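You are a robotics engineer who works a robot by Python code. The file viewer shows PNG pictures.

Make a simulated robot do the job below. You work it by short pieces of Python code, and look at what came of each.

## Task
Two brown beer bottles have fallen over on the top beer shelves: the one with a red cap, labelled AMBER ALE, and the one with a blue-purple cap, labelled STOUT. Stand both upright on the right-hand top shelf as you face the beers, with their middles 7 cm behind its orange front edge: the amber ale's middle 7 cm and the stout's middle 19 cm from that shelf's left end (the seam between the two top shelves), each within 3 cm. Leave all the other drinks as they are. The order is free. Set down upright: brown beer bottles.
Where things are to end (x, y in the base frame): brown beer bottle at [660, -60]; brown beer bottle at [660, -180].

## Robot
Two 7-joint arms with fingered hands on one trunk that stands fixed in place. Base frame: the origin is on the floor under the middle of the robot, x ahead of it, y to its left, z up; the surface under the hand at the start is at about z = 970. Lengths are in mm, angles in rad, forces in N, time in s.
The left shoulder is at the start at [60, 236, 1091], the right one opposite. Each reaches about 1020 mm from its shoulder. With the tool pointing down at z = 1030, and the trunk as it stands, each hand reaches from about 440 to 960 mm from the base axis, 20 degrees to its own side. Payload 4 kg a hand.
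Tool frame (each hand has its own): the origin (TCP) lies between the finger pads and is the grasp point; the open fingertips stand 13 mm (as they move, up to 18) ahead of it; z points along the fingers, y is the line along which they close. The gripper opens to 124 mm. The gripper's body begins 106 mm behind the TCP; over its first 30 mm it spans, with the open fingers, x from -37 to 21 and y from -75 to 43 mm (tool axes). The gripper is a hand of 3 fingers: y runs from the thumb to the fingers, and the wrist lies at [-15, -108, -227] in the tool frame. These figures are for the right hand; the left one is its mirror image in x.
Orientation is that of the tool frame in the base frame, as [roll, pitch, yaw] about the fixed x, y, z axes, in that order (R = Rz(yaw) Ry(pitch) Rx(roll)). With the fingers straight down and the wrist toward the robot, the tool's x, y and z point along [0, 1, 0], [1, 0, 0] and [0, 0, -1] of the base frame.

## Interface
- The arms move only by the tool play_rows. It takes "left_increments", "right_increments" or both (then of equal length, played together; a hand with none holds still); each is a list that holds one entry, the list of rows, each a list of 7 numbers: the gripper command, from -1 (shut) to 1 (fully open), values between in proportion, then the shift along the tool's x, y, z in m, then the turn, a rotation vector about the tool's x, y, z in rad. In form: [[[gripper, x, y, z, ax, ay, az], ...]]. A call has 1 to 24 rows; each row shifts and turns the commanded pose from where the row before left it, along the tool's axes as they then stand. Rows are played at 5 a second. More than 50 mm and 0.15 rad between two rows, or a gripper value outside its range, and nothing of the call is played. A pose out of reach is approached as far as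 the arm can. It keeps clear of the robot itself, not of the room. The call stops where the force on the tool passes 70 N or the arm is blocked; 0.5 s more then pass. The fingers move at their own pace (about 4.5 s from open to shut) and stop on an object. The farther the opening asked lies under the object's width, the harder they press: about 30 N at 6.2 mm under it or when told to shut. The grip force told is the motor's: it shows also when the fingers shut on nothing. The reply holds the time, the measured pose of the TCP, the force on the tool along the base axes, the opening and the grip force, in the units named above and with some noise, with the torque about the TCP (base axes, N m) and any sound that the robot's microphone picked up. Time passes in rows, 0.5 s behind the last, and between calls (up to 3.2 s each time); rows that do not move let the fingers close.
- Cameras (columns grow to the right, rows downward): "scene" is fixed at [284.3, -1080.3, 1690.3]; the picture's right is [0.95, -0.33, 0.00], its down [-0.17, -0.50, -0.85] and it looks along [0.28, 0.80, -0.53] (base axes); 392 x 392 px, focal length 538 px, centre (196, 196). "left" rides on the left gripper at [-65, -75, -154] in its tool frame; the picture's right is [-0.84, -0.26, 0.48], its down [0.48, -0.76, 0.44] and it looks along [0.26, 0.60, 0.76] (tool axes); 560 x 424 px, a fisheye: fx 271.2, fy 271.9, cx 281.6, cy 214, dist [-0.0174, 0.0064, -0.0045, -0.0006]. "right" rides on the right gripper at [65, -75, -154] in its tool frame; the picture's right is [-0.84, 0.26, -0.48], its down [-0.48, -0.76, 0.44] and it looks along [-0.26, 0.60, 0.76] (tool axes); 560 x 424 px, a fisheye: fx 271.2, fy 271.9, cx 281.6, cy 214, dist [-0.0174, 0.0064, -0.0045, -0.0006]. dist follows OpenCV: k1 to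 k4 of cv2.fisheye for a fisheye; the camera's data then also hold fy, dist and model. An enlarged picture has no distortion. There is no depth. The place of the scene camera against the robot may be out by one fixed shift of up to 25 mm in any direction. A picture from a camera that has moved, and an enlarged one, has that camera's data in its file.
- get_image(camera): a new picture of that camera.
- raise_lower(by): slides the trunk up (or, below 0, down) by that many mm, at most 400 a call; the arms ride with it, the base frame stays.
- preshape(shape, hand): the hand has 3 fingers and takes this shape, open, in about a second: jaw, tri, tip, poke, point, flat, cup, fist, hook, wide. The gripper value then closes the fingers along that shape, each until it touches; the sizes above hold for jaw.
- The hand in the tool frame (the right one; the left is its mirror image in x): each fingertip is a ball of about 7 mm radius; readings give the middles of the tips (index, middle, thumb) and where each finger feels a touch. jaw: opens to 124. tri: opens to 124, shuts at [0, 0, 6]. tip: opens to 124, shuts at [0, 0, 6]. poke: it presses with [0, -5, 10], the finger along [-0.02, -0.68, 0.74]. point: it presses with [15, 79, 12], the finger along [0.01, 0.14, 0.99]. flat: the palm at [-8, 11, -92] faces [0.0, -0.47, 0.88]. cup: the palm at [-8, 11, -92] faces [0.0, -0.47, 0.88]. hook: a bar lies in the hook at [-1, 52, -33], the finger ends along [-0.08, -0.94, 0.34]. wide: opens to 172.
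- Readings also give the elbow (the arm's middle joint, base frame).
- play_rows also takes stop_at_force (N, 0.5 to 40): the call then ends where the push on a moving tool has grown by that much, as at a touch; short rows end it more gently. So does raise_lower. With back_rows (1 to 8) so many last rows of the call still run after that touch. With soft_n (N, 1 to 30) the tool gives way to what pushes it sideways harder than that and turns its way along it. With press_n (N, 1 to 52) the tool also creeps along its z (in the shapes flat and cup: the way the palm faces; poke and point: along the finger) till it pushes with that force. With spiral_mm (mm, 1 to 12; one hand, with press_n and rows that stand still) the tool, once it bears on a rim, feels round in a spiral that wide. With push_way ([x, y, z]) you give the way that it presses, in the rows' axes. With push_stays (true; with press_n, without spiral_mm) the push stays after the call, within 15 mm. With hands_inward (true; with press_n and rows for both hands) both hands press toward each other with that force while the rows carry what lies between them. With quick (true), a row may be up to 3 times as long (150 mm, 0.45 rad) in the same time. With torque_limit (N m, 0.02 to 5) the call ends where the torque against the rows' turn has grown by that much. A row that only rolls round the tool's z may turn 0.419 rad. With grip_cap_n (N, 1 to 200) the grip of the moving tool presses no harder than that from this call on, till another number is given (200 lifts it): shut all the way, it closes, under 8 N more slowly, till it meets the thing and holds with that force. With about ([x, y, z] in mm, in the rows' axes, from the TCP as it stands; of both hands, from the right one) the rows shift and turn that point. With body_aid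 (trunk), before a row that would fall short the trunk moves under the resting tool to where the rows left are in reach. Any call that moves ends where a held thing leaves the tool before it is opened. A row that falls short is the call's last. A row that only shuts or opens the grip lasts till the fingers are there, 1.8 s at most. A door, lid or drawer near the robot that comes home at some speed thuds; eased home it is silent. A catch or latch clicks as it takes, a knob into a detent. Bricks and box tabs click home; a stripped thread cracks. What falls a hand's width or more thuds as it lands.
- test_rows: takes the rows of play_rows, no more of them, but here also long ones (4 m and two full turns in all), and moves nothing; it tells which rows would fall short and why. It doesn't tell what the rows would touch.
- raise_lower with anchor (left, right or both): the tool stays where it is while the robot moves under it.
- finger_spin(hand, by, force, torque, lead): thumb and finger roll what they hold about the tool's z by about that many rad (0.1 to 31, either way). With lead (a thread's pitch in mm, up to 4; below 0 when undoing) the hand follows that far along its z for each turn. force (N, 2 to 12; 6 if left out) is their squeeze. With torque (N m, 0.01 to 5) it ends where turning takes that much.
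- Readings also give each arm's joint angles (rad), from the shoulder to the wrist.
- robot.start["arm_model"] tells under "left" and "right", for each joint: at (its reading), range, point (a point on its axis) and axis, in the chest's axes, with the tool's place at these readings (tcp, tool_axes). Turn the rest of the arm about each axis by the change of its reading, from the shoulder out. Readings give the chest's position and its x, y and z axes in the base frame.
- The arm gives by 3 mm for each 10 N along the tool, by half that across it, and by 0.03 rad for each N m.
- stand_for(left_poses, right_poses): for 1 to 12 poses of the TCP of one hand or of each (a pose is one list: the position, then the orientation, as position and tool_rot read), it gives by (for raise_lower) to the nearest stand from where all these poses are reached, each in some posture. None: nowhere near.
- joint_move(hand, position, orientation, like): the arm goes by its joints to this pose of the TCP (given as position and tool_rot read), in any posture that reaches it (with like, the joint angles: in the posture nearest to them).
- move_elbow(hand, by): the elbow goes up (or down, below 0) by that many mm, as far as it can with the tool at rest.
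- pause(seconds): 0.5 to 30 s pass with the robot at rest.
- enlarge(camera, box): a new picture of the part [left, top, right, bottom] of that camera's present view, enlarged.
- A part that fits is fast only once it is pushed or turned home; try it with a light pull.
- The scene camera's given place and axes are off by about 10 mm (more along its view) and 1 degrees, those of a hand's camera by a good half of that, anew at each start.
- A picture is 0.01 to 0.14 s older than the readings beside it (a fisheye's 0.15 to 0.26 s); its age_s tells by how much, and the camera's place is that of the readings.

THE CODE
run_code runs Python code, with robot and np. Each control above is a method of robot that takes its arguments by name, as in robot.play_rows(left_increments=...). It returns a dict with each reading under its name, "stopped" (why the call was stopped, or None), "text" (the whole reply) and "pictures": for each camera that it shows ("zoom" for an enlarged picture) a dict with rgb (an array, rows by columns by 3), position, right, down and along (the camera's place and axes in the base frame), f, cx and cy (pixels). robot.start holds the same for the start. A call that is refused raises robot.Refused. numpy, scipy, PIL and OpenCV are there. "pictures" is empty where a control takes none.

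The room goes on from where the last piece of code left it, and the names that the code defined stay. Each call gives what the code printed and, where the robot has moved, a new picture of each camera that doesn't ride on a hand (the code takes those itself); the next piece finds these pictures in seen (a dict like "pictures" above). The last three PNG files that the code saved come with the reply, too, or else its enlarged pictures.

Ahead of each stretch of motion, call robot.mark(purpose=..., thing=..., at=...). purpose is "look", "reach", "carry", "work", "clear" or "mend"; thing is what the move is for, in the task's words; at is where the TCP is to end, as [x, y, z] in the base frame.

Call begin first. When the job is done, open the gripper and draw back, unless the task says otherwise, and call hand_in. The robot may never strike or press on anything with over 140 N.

Request:
begin()

```text
The code runs in /workdir/runs/start0.
clock: 0.0
left_position: [559.6, 218.0, 1207.1]
left_tool_rot: [-3.141, 0.001, 1.572]
left_contact_force: [0.0, -0.1, -0.1]
left_moment: [0.02, -0.01, 0.0]
left_finger_gap: 123.7
left_gripper_force: 0.2
left_shape: jaw
left_fingertips: [[-7.9, 68.3, 4.6], [9.2, 68.6, 5.1], [-0.2, -68.3, 2.5]]
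left_joint angles: [-0.223, 0.009, 0.075, 1.869, -0.661, 0.798, 0.539]
left_elbow: [98.2, 360.3, 1466.9]
right_position: [647.3, -317.2, 1236.5]
right_tool_rot: [-3.139, 0.0, 1.571]
right_contact_force: [-0.1, 0.1, -0.4]
right_moment: [0.02, -0.04, 0.01]
right_finger_gap: 123.8
right_gripper_force: 0.1
right_shape: jaw
right_fingertips: [[8.1, 69.3, 4.6], [-9.4, 69.4, 5.4], [0.4, -69.4, 1.7]]
right_joint angles: [0.017, 0.171, 0.112, 1.513, -0.469, 0.859, 0.168]
right_elbow: [165.8, -366.9, 1453.7]
trunk travel left (down, up): [-454.0, 136.0]
chest position: [1.4, 0.5, 1090.1]
chest axes: [[1.0, -0.0002, -0.0015], [0.0002, 1.0, 0.0001], [0.0015, -0.0001, 1.0]]
at 0 s; pictures: scene
```

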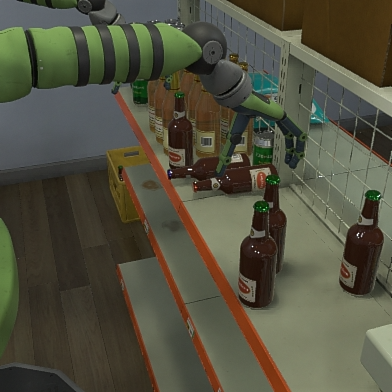

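```python
from PIL import Image
import json
print({k:v for k,v in robot.start.items() if k not in('pictures','text')})
def save(p,name,s=1):
    im=Image.fromarray(p['rgb'].astype(np.uint8))
    if s!=1: im=im.resize((int(im.width*s),int(im.height*s)),Image.LANCZOS)
    im.save(name)
def info(p): print({k:v for k,v in p.items() if k!='rgb'})
P0={}
for c in ['scene','left','right']:
    r=robot.get_image(camera=c); p=r['pictures'][c]; P0[c]=p; info(p); save(p,c+'0.png',2)
```

```text
{'stopped': None, 'clock': 0.0, 'left_position': [559.6, 218.0, 1207.1], 'left_tool_rot': [-3.141, 0.001, 1.572], 'left_contact_force': [0.0, -0.1, -0.1], 'left_moment': [0.02, -0.01, 0.0], 'left_finger_gap': 123.7, 'left_gripper_force': 0.2, 'left_shape': 'jaw', 'left_fingertips': [[-7.9, 68.3, 4.6], [9.2, 68.6, 5.1], [-0.2, -68.3, 2.5]], 'left_joint angles': [-0.223, 0.009, 0.075, 1.869, -0.661, 0.798, 0.539], 'left_elbow': [98.2, 360.3, 1466.9], 'right_position': [647.3, -317.2, 1236.5], 'right_tool_rot': [-3.139, 0.0, 1.571], 'right_contact_force': [-0.1, 0.1, -0.4], 'right_moment': [0.02, -0.04, 0.01], 'right_finger_gap': 123.8, 'right_gripper_force': 0.1, 'right_shape': 'jaw', 'right_fingertips': [[8.1, 69.3, 4.6], [-9.4, 69.4, 5.4], [0.4, -69.4, 1.7]], 'right_joint angles': [0.017, 0.171, 0.112, 1.513, -0.469, 0.859, 0.168], 'right_elbow': [165.8, -366.9, 1453.7], 'trunk travel left (down, up)': [-454.0, 136.0], 'chest position': [1.4, 0.5, 1090.1], 'chest axes': [[1.0, -0.0002, -0.0015], [0.0002, 1.0, 0.0001], [0.0015, -0.0001, 1.0]], 'arm_model': {'left': {'at': [-0.2234, 0.0089, 0.07522, 1.8696, -0.66113, 0.79692, 0.53913], 'range': [[-2.25147, 2.25147], [-1.46608, 2.05949], [-2.56563, 2.56563], [0.03491, 2.56563], [-2.86234, 2.86234], [-2.00713, 2.00713], [-3.00197, 3.00197]], 'point':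 [[58.6, 176.7, -161.3], [58.4, 235.7, 0.3], [59.2, 276.4, 112.5], [98.8, 360.4, 377.8], [218.4, 326.3, 391.9], [448.5, 233.5, 344.7], [490.7, 233.5, 288.9]], 'axis': [[-0.0014, 0.343, 0.9393], [0.222, 0.916, -0.3342], [-0.0073, -0.3412, -0.94], [0.2947, 0.8975, -0.328], [-0.9111, 0.3675, 0.1869], [0.4096, 0.8581, 0.3097], [-0.6034, 0.0003, 0.7975]], 'slides': [False, False, False, False, False, False, False], 'tcp': [556.5, 218.3, 118.2], 'tool_axes': [[0.0002, 1.0, -0.0002], [1.0, -0.0002, 0.0019], [0.0019, -0.0002, -1.0]]}, 'right': {'at': [0.01763, 0.17069, 0.11153, 1.5125, -0.46932, 0.8587, 0.16773], 'range': [[-2.25147, 2.25147], [-1.46608, 2.05949], [-2.56563, 2.56563], [0.03491, 2.56563], [-2.86234, 2.86234], [-2.00713, 2.00713], [-3.00197, 3.00197]], 'point': [[58.6, -176.5, -161.3], [58.4, -235.4, 0.4], [78.4, -276.1, 110.7], [163.8, -365.1, 363.3], [285.8, -363.8, 391.4], [535.7, -332.0, 373.6], [578.0, -332.0, 317.7]], 'axis': [[0.0014, 0.3428, -0.9394], [0.017, 0.9393, 0.3427], [0.1684, -0.3406, 0.925], [-0.0927, 0.9288, 0.3589], [0.9895, 0.1261, -0.0707], [-0.1329, 0.986, -0.1009], [0.6034, -0.0003, -0.7974]], 'slides': [False, False, False, False, False, False, False], 'tcp': [643.8, -316.9, 147.1], 'tool_axes': [[0.0002, 1.0, -0.0002], [1.0, -0.0002, 0.002], [0.002, -0.0002, -1.0]]}}}
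{'position': array([  284.3, -1080.3,  1690.3]), 'right': array([ 0.9452, -0.3265,  0.    ]), 'down': array([-0.1724, -0.4991, -0.8492]), 'along': array([ 0.2773,  0.8027, -0.528 ]), 'f': 538.5, 'cx': 196.0, 'cy': 196.0, 'age_s': 0.08}
{'position': array([ 484.9,  151.9, 1361.4]), 'right': array([-0.2573, -0.8378, -0.4815]), 'down': array([-0.7609,  0.4828, -0.4334]), 'along': array([ 0.5956,  0.2549, -0.7617]), 'f': 271.2, 'cx': 281.6, 'cy': 214.0, 'fy': 271.9, 'dist': array([-0.0174,  0.0064, -0.0045, -0.0006]), 'model': 'fisheye', 'age_s': 0.205}
{'position': array([ 571.3, -253.8, 1389.5]), 'right': array([ 0.2567, -0.8374,  0.4825]), 'down': array([-0.7601, -0.4833, -0.4343]), 'along': array([ 0.5969, -0.2553, -0.7605]), 'f': 271.2, 'cx': 281.6, 'cy': 214.0, 'fy': 271.9, 'dist': array([-0.0174,  0.0064, -0.0045, -0.0006]), 'model': 'fisheye', 'age_s': 0.219}
at 0 s; pictures: scene0.png, left0.png, right0.png
```

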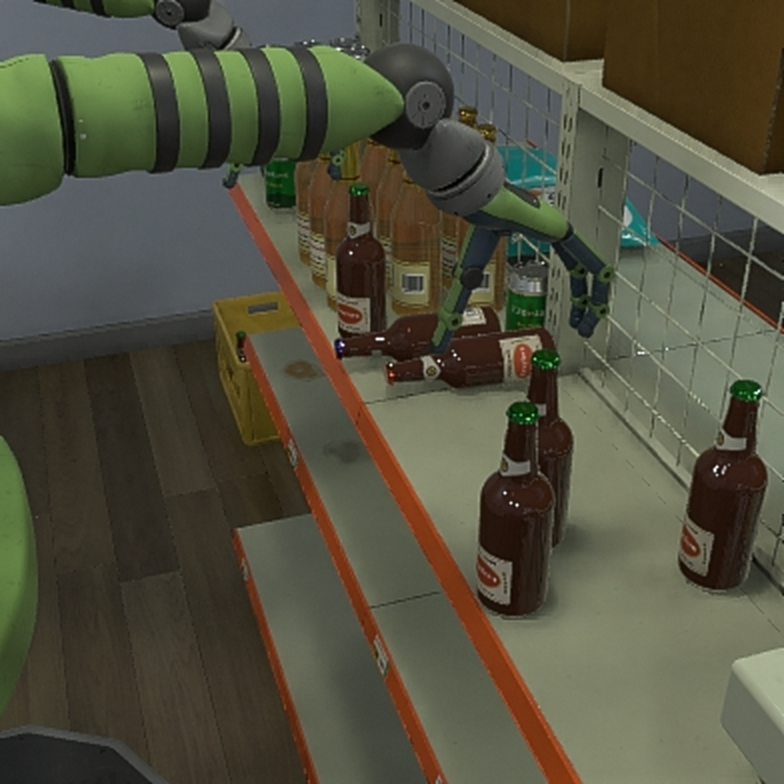

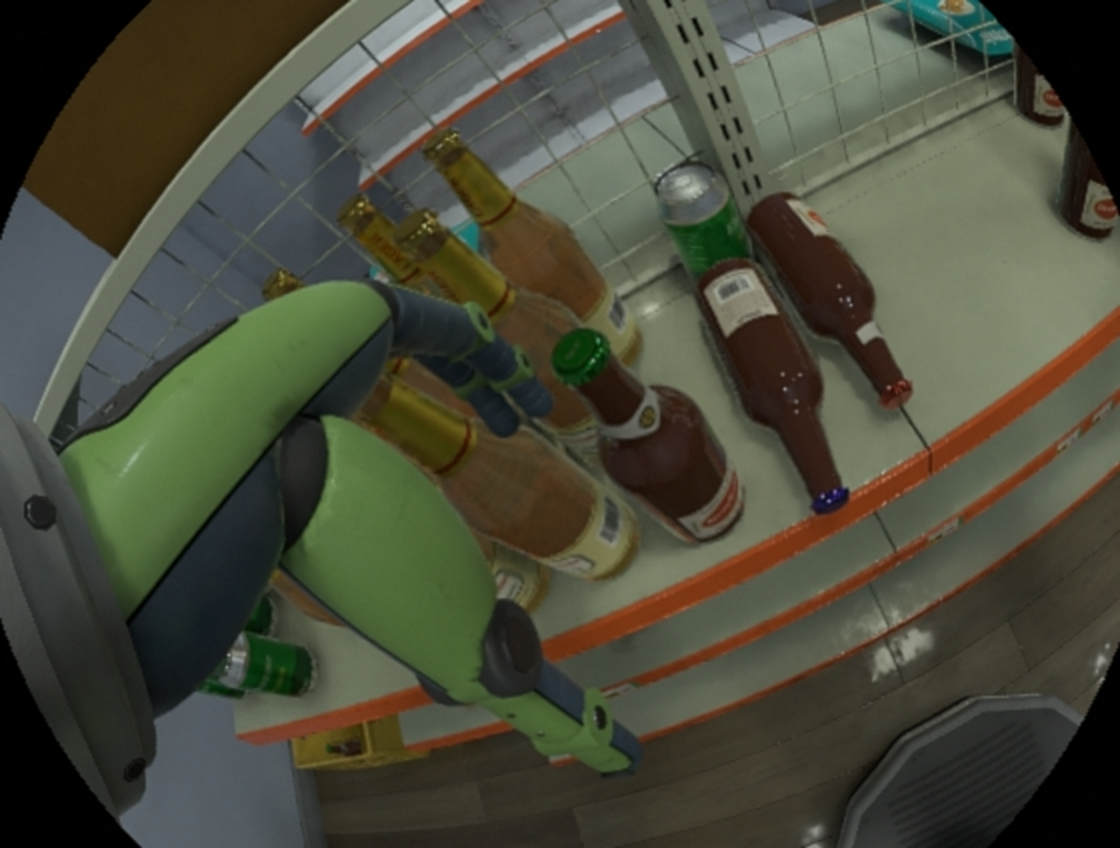

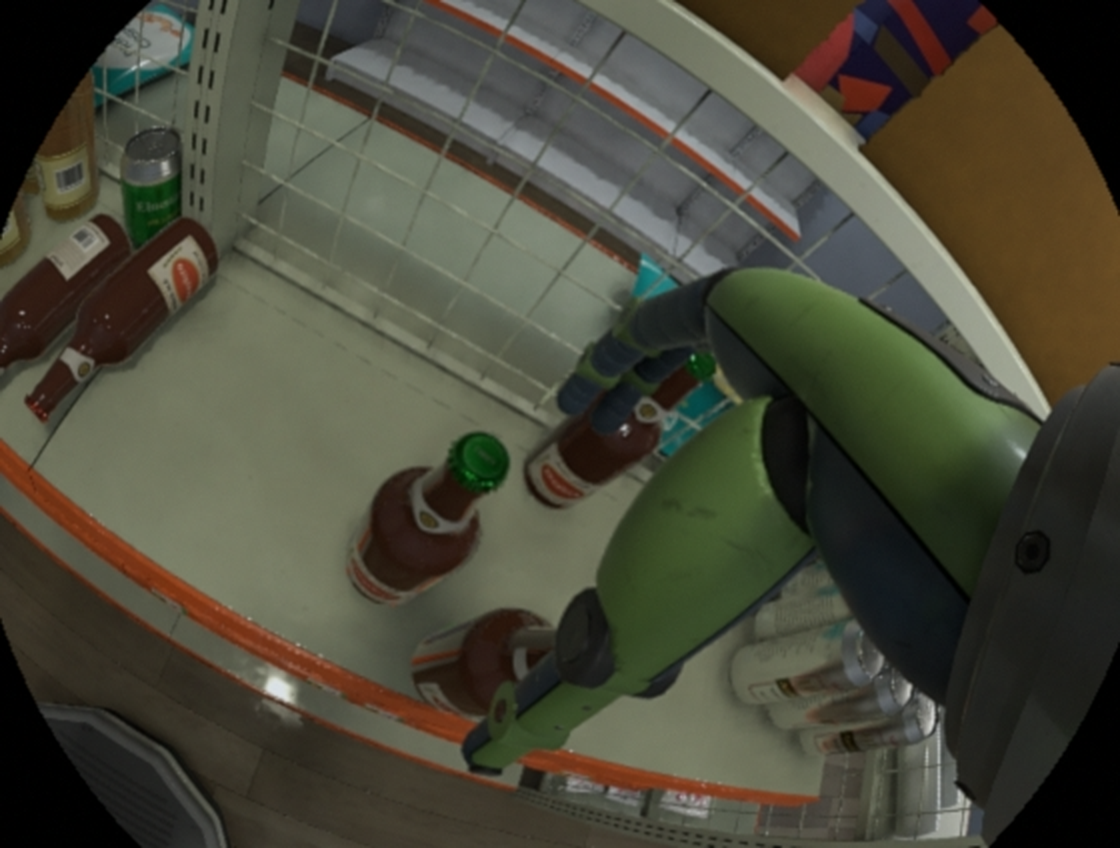

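```python
import cv2
def ray(p,u,v):
    if p.get('model')=='fisheye':
        K=np.array([[p['f'],0,p['cx']],[0,p['fy'],p['cy']],[0,0,1.]])
        xd=(u-p['cx'])/p['f']; yd=(v-p['cy'])/p['fy']; rd=np.hypot(xd,yd); k=p['dist']; th=rd
        for i in range(30):
            th=rd/(1+k[0]*th**2+k[1]*th**4+k[2]*th**6+k[3]*th**8)
        d=np.array([np.sin(th)*xd/max(rd,1e-9),np.sin(th)*yd/max(rd,1e-9),np.cos(th)])
    else:
        d=np.array([(u-p['cx'])/p['f'],(v-p['cy'])/p.get('fy',p['f']),1.])
    w=d[0]*np.array(p['right'])+d[1]*np.array(p['down'])+d[2]*np.array(p['along'])
    return np.array(p['position'],float),w/np.linalg.norm(w)
def proj(p,X):
    d=np.array(X,float)-p['position']; x,y,z=d@p['right'],d@p['down'],d@p['along']
    if p.get('model')=='fisheye':
        r=np.hypot(x,y); th=np.arctan2(r,z); k=p['dist']; rd=th*(1+k[0]*th**2+k[1]*th**4+k[2]*th**6+k[3]*th**8)
        return np.array([p['cx']+p['f']*rd*x/r,p['cy']+p['fy']*rd*y/r])
    return np.array([p['cx']+p['f']*x/z,p['cy']+p.get('fy',p['f'])*y/z])
def onz(p,u,v,z):
    o,d=ray(p,u,v); return o+d*(z-o[2])/d[2]
def tri(*obs):
    A=np.zeros((3,3));b=np.zeros(3);rs=[]
    for p,u,v in obs:
        o,d=ray(p,u,v); M=np.eye(3)-np.outer(d,d); A+=M;b+=M@o; rs.append((o,M))
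    X=np.linalg.solve(A,b); return X.round(1),[round(float(np.linalg.norm(M@(X-o))),1) for o,M in rs]
def zoom(c,box,name,s=None):
    r=robot.enlarge(camera=c,box=box); p=r['pictures']['zoom']; 
    s=s or 1
    save(p,name,s); print(name,p['rgb'].shape); info(p); return p
Zs=zoom('scene',[155,120,295,260],'zs.png',2)
Zl=zoom('left',[310,70,500,270],'zl.png',2)
Zr=zoom('right',[0,60,170,260],'zr.png',2)
```

```text
zs.png (392, 392, 3)
{'position': array([  284.3, -1080.3,  1690.3]), 'right': array([ 0.9452, -0.3265,  0.    ]), 'down': array([-0.1724, -0.4991, -0.8492]), 'along': array([ 0.2773,  0.8027, -0.528 ]), 'f': 1507.8, 'cx': 114.8, 'cy': 212.8, 'age_s': 0.08}
zl.png (560, 560, 3)
{'position': array([ 484.9,  151.9, 1361.4]), 'right': array([-0.2573, -0.8378, -0.4815]), 'down': array([-0.7609,  0.4828, -0.4334]), 'along': array([ 0.5956,  0.2549, -0.7617]), 'f': 492.7, 'cx': -52.6, 'cy': 412.9, 'age_s': 0.205}
zr.png (560, 560, 3)
{'position': array([ 571.3, -253.8, 1389.5]), 'right': array([ 0.2567, -0.8374,  0.4825]), 'down': array([-0.7601, -0.4833, -0.4343]), 'along': array([ 0.5969, -0.2553, -0.7605]), 'f': 229.5, 'cx': 491.9, 'cy': 491.9, 'age_s': 0.219}
at 0 s; pictures: zs.png, zl.png, zr.png
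```

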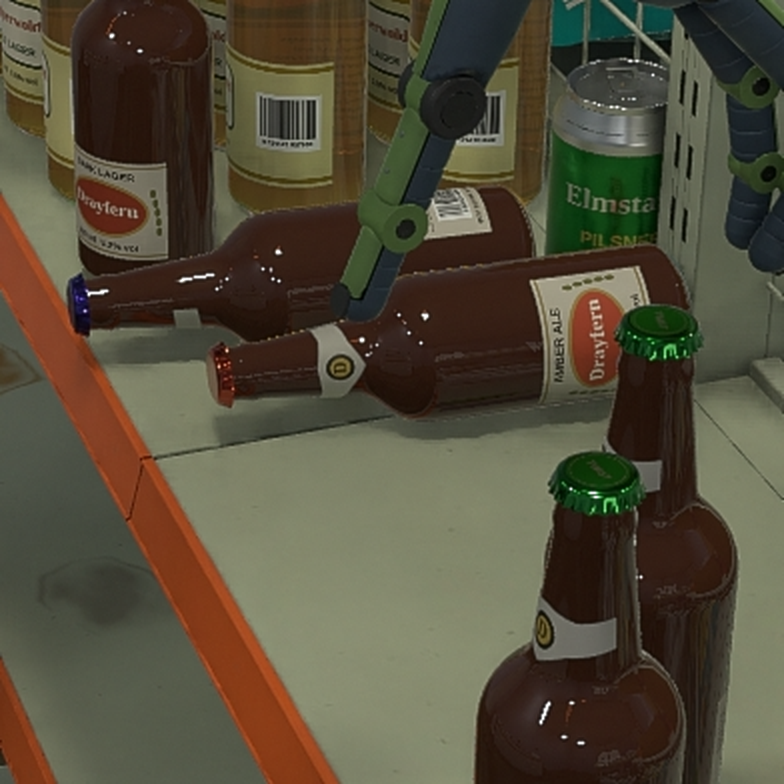

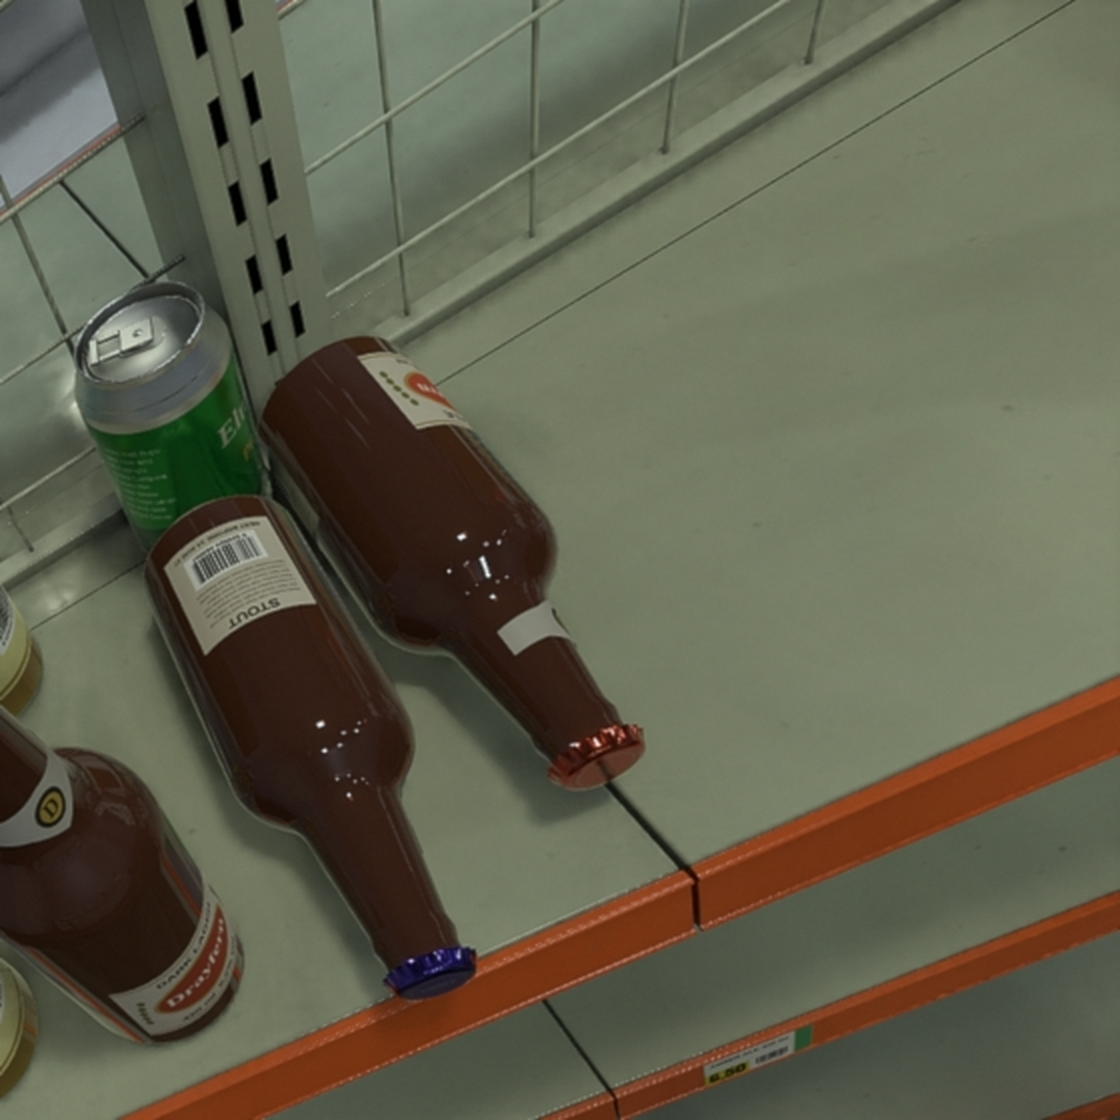

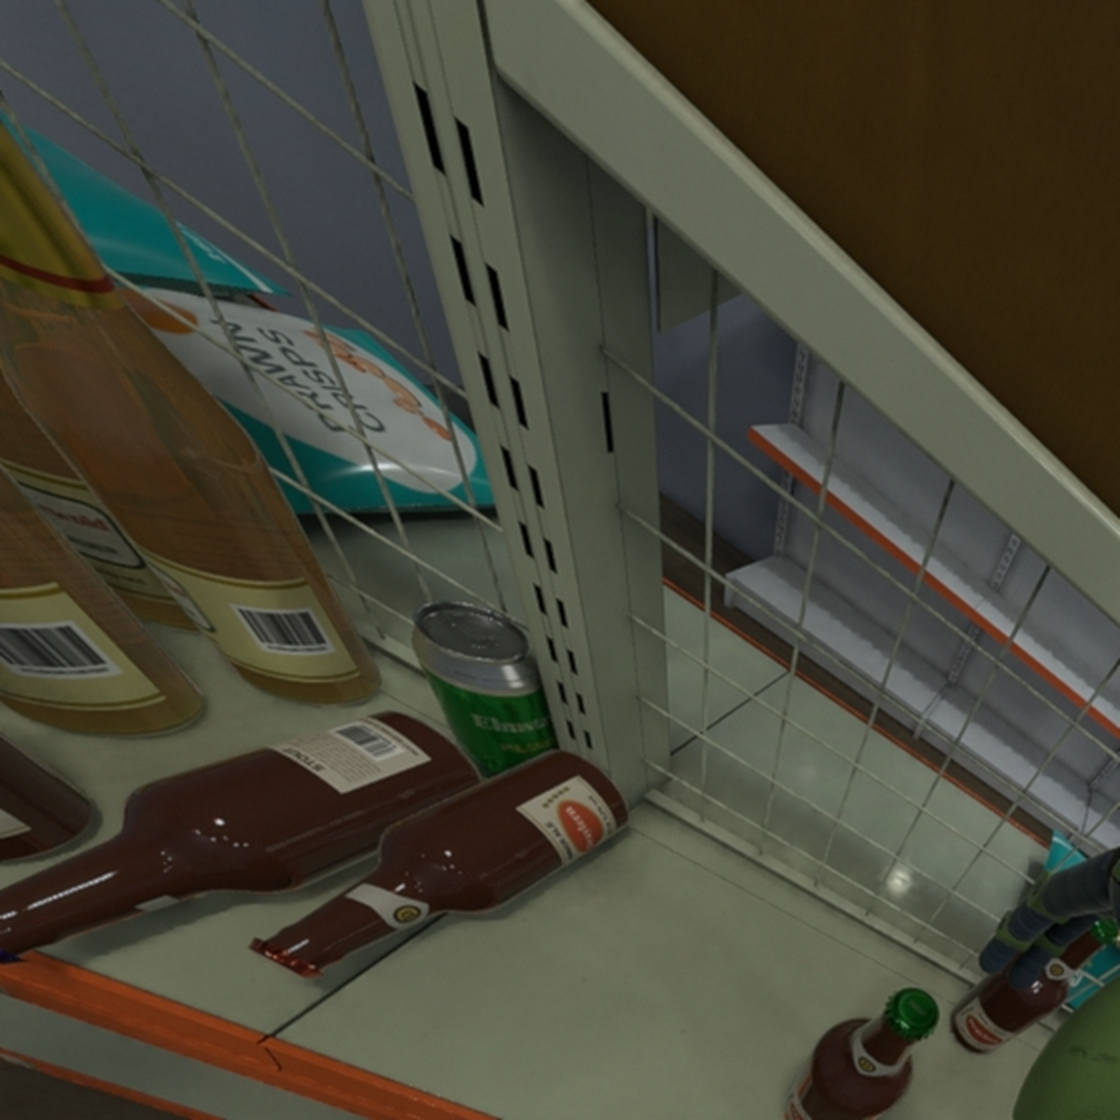

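```python
S,L,R=P0['scene'],P0['left'],P0['right']
def o(p,u,v): return (p,u/2,v/2)
print('seam top',tri(o(Zs,143,458),o(Zl,694,877),o(Zr,262,1043)), tri(o(Zl,694,877),o(Zr,262,1043)))
print('seam bottom',tri(o(Zs,128,519),o(Zl,697,928),o(Zr,281,1068)), tri(o(Zl,697,928),o(Zr,281,1068)))
print('red cap',tri(o(Zs,214,376),o(Zl,603,766),o(Zr,283,961)),tri(o(Zl,603,766),o(Zr,283,961)))
print('blue cap',tri(o(Zs,73,305),o(Zl,435,982)))
print('can top',tri(o(Zs,617,86),o(Zl,140,332),o(Zr,472,631)),tri(o(Zl,140,332),o(Zr,472,631)))
print('green cap A',tri(o(S,545,357),o(R,483,460)))
print('green cap C',tri(o(S,746,388),o(R,702,364)))
print('green cap left',tri(o(S,359,189),o(L,579,354)))
for z in (960,970,980):
    print(z,'seam L',onz(*o(Zl,694,877),z),'R',onz(*o(Zr,262,1043),z),'S',onz(*o(Zs,143,458),z))
for z in (1000,1005):
    print(z,'red L',onz(*o(Zl,603,766),z),'R',onz(*o(Zr,283,961),z),'S',onz(*o(Zs,214,376),z))
    print(z,'blue L',onz(*o(Zl,435,982),z),'S',onz(*o(Zs,73,305),z))
```

```text
seam top (array([606.8,  14.3, 962.9]), [13.8, 4.2, 10.0]) (array([599.5,  16.6, 964.7]), [2.6, 2.6])
seam bottom (array([599.3,  15. , 931.9]), [13.9, 4.4, 9.7]) (array([592. ,  17.2, 934.6]), [2.3, 2.3])
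red cap (array([644.6,  23. , 993.9]), [12.7, 4.1, 9.1]) (array([637.2,  25. , 997.5]), [1.4, 1.4])
blue cap (array([608. , 107.3, 989.3]), [9.1, 9.1])
can top (array([ 864.1,   72.8, 1083.5]), [9.3, 2.8, 11.0]) (array([ 850.7,   72.7, 1092. ]), [2.6, 2.6])
green cap A (array([ 703.9, -294.1, 1178.5]), [5.5, 5.5])
green cap C (array([ 850.9, -406.4, 1179.8]), [4.0, 4.0])
green cap left (array([ 676.9,  197. , 1168.9]), [4.3, 4.3])
960 seam L [603.59897103  15.39162694 960.        ] R [597.25426653  18.63871583 960.        ] S [621.90640386  16.54763947 960.        ]
970 seam L [600.64184669  18.79243344 970.        ] R [596.64997627  12.29555597 970.        ] S [617.2835584    1.52850159 970.        ]
980 seam L [597.68472235  22.19323994 980.        ] R [596.04568602   5.95239612 980.        ] S [612.66071294 -13.49063629 980.        ]
1000 red L [ 637.57277392   26.07406079 1000.        ] R [ 635.37022015   22.63056211 1000.        ] S [ 653.93090125   10.94705807 1000.        ]
1000 blue L [ 595.17777886  109.67753561 1000.        ] S [ 612.81011007   92.8596678  1000.        ]
1005 red L [ 635.46053299   27.81487345 1005.        ] R [ 634.54775262   19.08203115 1005.        ] S [ 651.25358051    3.04290728 1005.        ]
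1005 blue L [ 593.65207633  110.26168703 1005.        ] S [ 610.43063658   84.36220533 1005.        ]
at 0 s; pictures: none, as the robot has not moved
```

```python
Zs2=zoom('scene',[215,165,365,315],'zs2.png',3)
Zl2=zoom('left',[335,85,455,215],'zl2.png',2)
Zl3=zoom('left',[240,130,400,300],'zl3.png',2)
```

```text
zs2.png (392, 392, 3)
{'position': array([  284.3, -1080.3,  1690.3]), 'right': array([ 0.9452, -0.3265,  0.    ]), 'down': array([-0.1724, -0.4991, -0.8492]), 'along': array([ 0.2773,  0.8027, -0.528 ]), 'f': 1407.3, 'cx': -49.7, 'cy': 81.0, 'age_s': 0.08}
zl2.png (560, 560, 3)
{'position': array([ 484.9,  151.9, 1361.4]), 'right': array([-0.2573, -0.8378, -0.4815]), 'down': array([-0.7609,  0.4828, -0.4334]), 'along': array([ 0.5956,  0.2549, -0.7617]), 'f': 883.1, 'cx': -176.6, 'cy': 551.0, 'age_s': 0.205}
zl3.png (560, 560, 3)
{'position': array([ 484.9,  151.9, 1361.4]), 'right': array([-0.2573, -0.8378, -0.4815]), 'down': array([-0.7609,  0.4828, -0.4334]), 'along': array([ 0.5956,  0.2549, -0.7617]), 'f': 803.5, 'cx': 148.4, 'cy': 276.3, 'age_s': 0.205}
at 0 s; pictures: zs2.png, zl2.png, zl3.png
```

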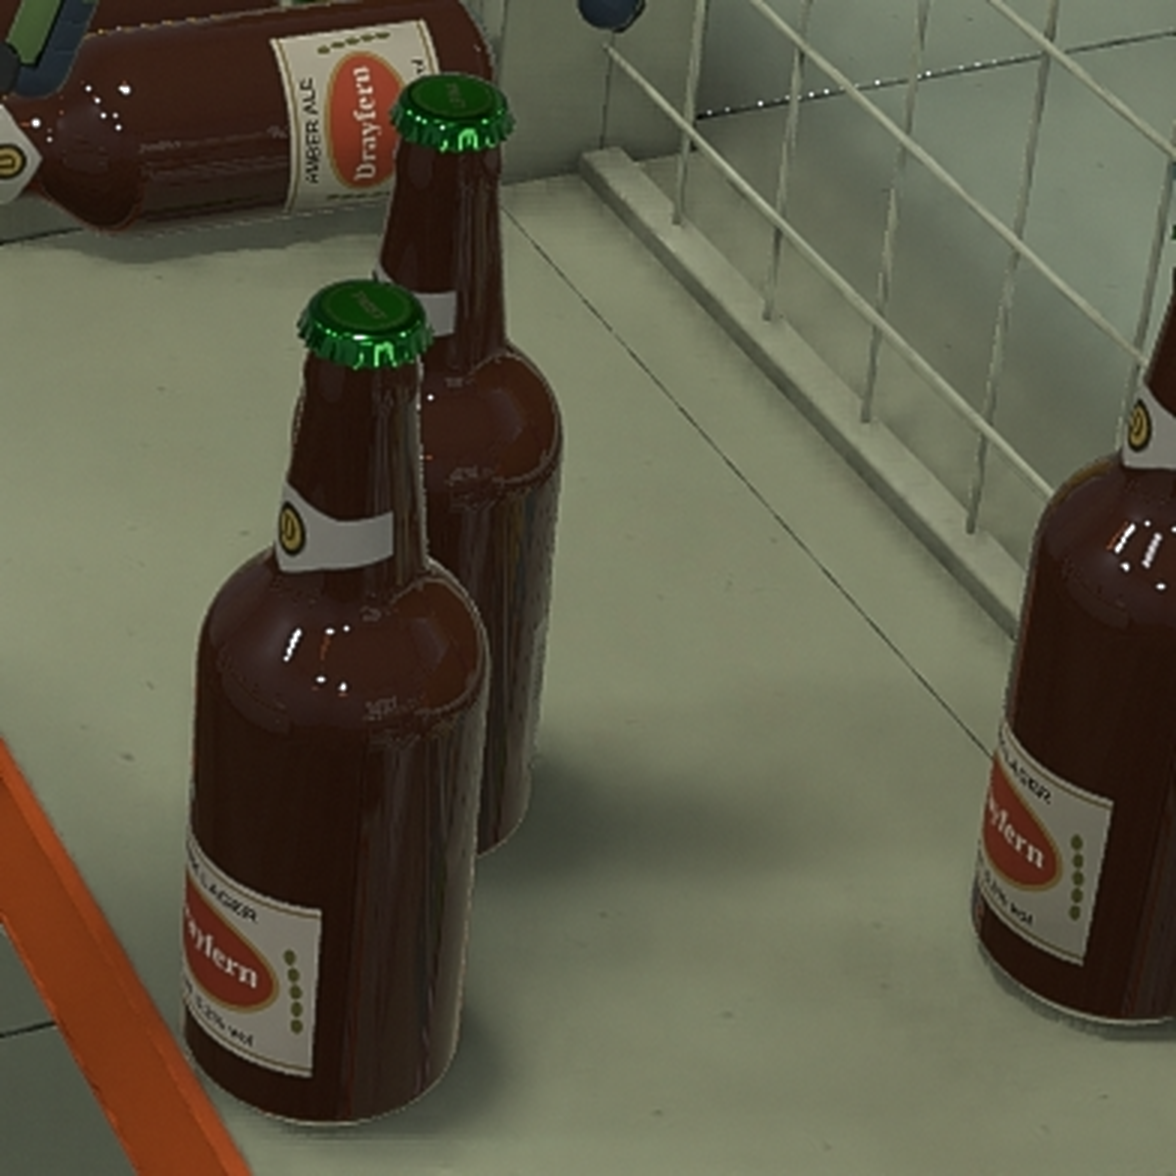

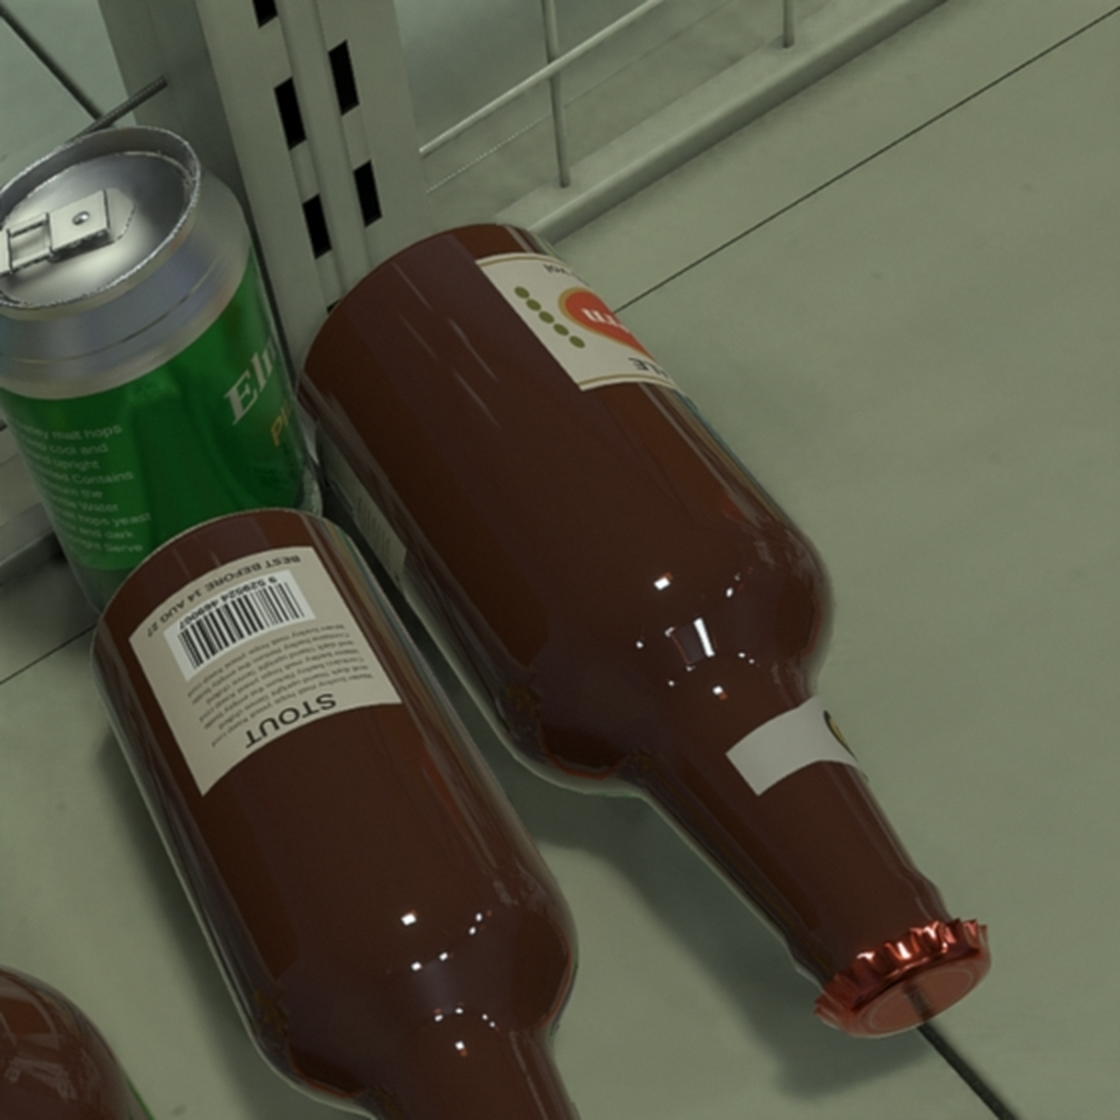

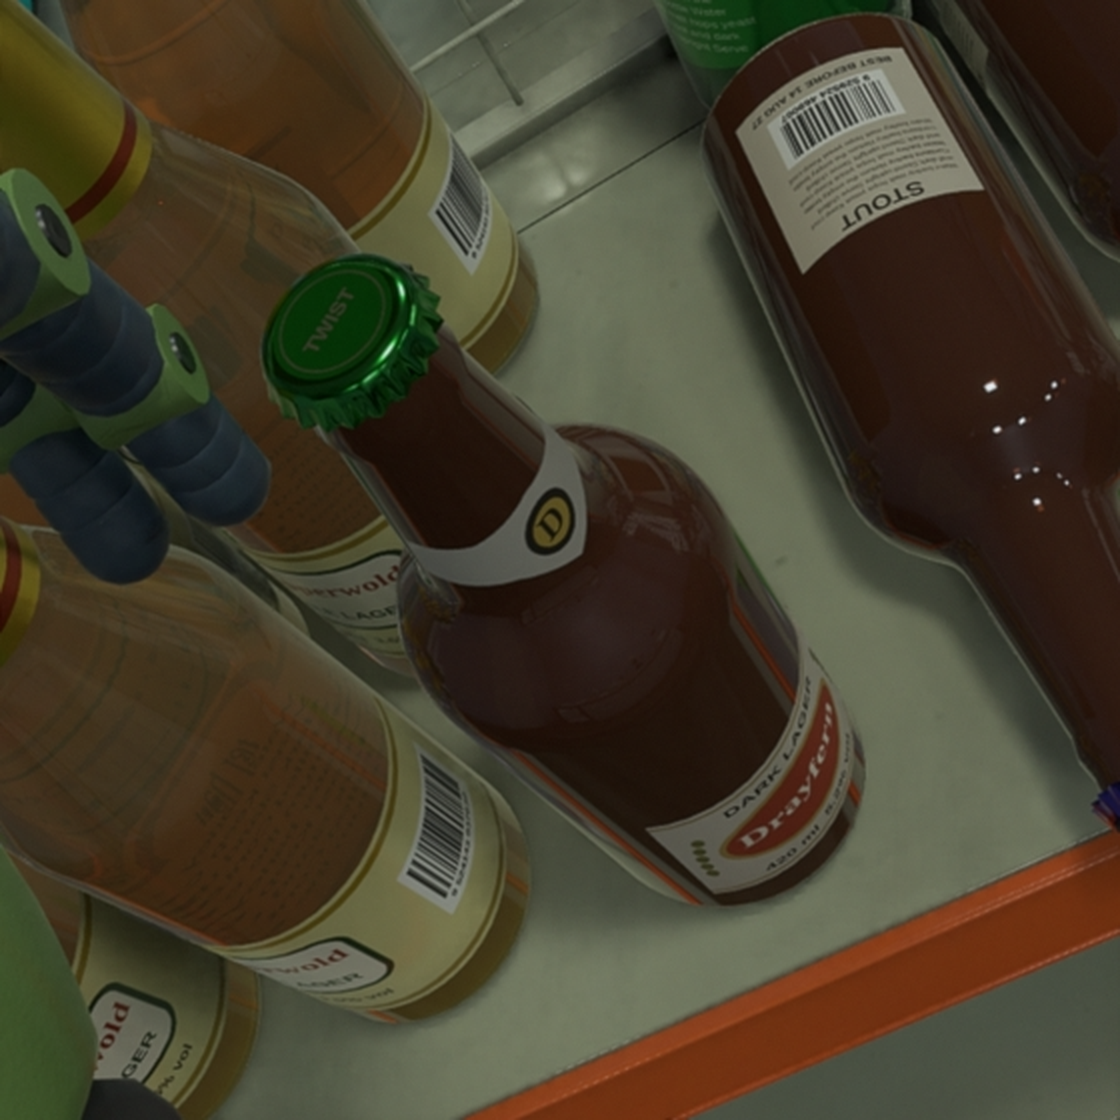

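```python
from scipy.spatial.transform import Rotation as Ro
from PIL import ImageDraw
def Rm(rpy): return Ro.from_euler('xyz',rpy).as_matrix()
st=robot.start
def tips(st,h): return [np.array(st[h+'_position'])+Rm(st[h+'_tool_rot'])@np.array(t) for t in st[h+'_fingertips']]
def draw(p,pts,name,s=2,rad=None,lines=()):
    im=Image.fromarray(p['rgb'].astype(np.uint8)); im=im.resize((int(im.width*s),int(im.height*s)),Image.LANCZOS); d=ImageDraw.Draw(im)
    for X in pts:
        u,v=proj(p,X)*s; r=2 if rad is None else rad*p['f']*s/np.linalg.norm(np.array(X)-p['position'])
        d.ellipse([u-r,v-r,u+r,v+r],outline=(255,255,0))
    for ln in lines:
        d.line([tuple(proj(p,X)*s) for X in ln],fill=(0,255,255))
    im.save(name)
Tl=zoom('left',[215,155,305,245],'t.png'); Tr=zoom('right',[255,150,345,240],'t.png'); Ts=zoom('scene',[205,95,320,210],'t.png')
draw(Tl,tips(st,'left'),'tl.png',1.5,7);draw(Tr,tips(st,'right'),'tr.png',1.5,7);draw(Ts,tips(st,'right'),'ts.png',2,7)
```

```text
t.png (560, 560, 3)
{'position': array([ 484.9,  151.9, 1361.4]), 'right': array([-0.2573, -0.8378, -0.4815]), 'down': array([-0.7609,  0.4828, -0.4334]), 'along': array([ 0.5956,  0.2549, -0.7617]), 'f': 1629.8, 'cx': 416.1, 'cy': 368.4, 'age_s': 0.205}
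t.png (560, 560, 3)
{'position': array([ 571.3, -253.8, 1389.5]), 'right': array([ 0.2567, -0.8374,  0.4825]), 'down': array([-0.7601, -0.4833, -0.4343]), 'along': array([ 0.5969, -0.2553, -0.7605]), 'f': 1629.8, 'cx': 163.4, 'cy': 399.8, 'age_s': 0.219}
t.png (392, 392, 3)
{'position': array([  284.3, -1080.3,  1690.3]), 'right': array([ 0.9452, -0.3265,  0.    ]), 'down': array([-0.1724, -0.4991, -0.8492]), 'along': array([ 0.2773,  0.8027, -0.528 ]), 'f': 1835.6, 'cx': -30.7, 'cy': 344.3, 'age_s': 0.08}
at 0 s; pictures: tl.png, tr.png, ts.png
```

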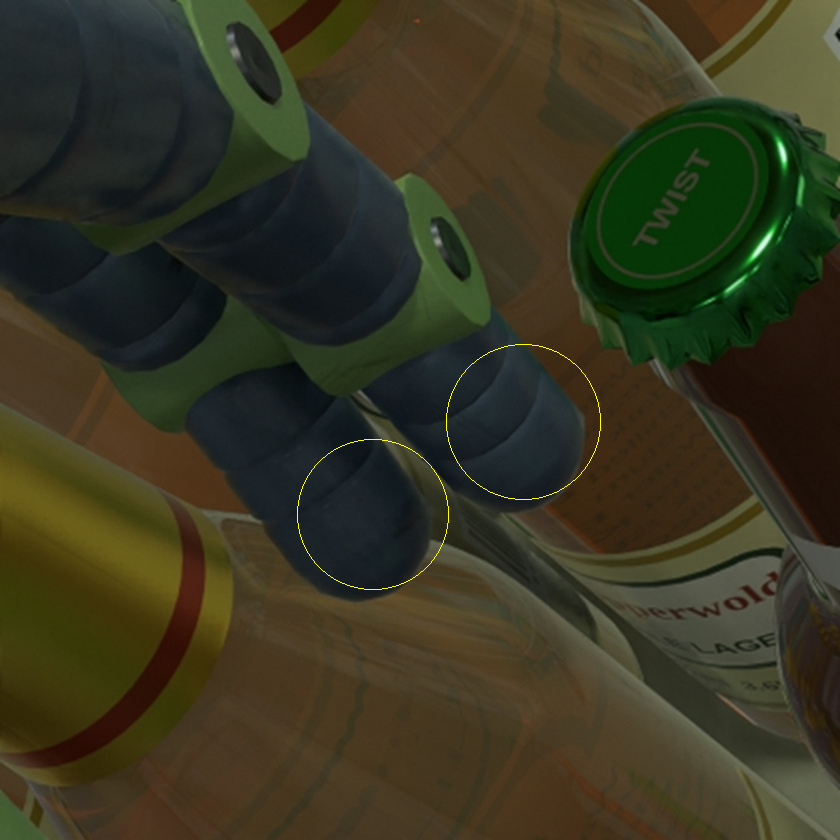

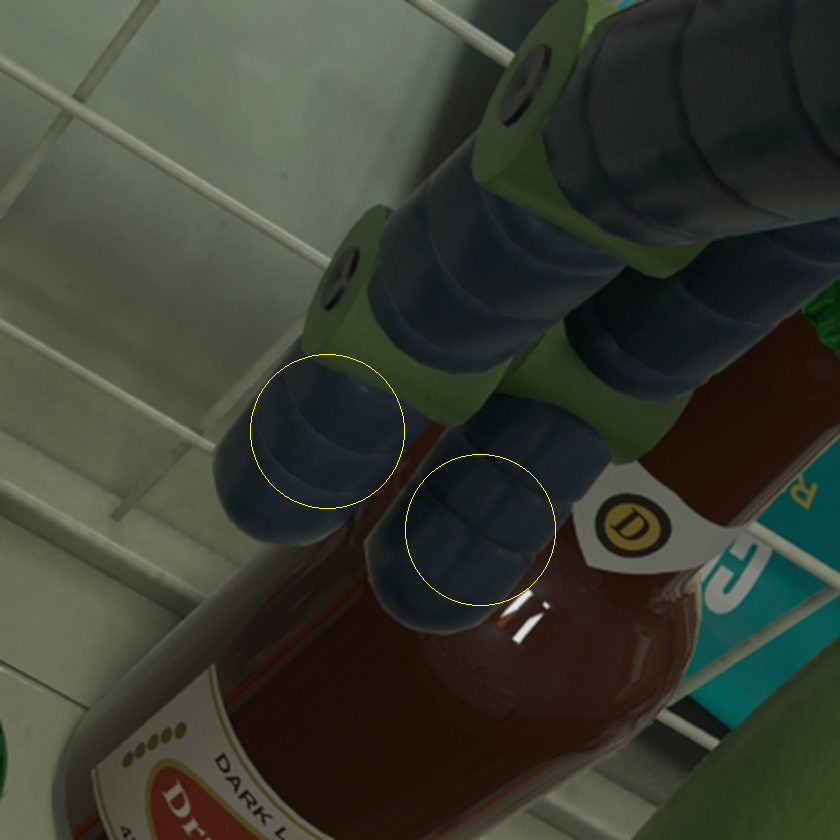

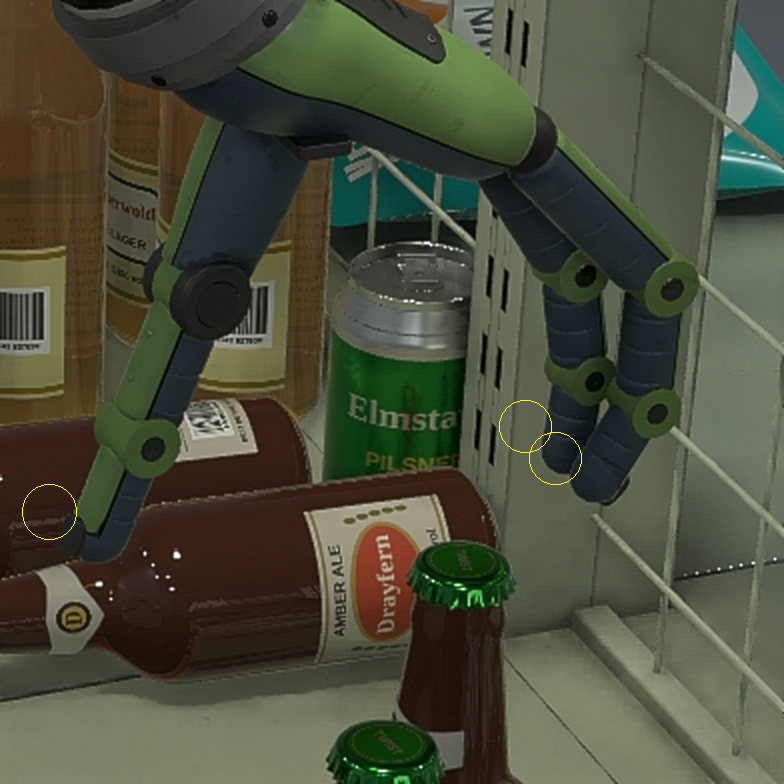

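```python
def zoom(c,box,name=None,s=1):
    p=robot.enlarge(camera=c,box=box)['pictures']['zoom']
    if name: save(p,name,s)
    return p
Ul=zoom('left',[265,320,355,410]); Ur=zoom('right',[200,320,290,410])
draw(Ul,tips(st,'left'),'ul.png',1.5,7);draw(Ur,tips(st,'right'),'ur.png',1.5,7)
Zr2=zoom('right',[90,150,330,390],'zr2.png',2)
```

```text
at 0 s; pictures: ul.png, ur.png, zr2.png
```

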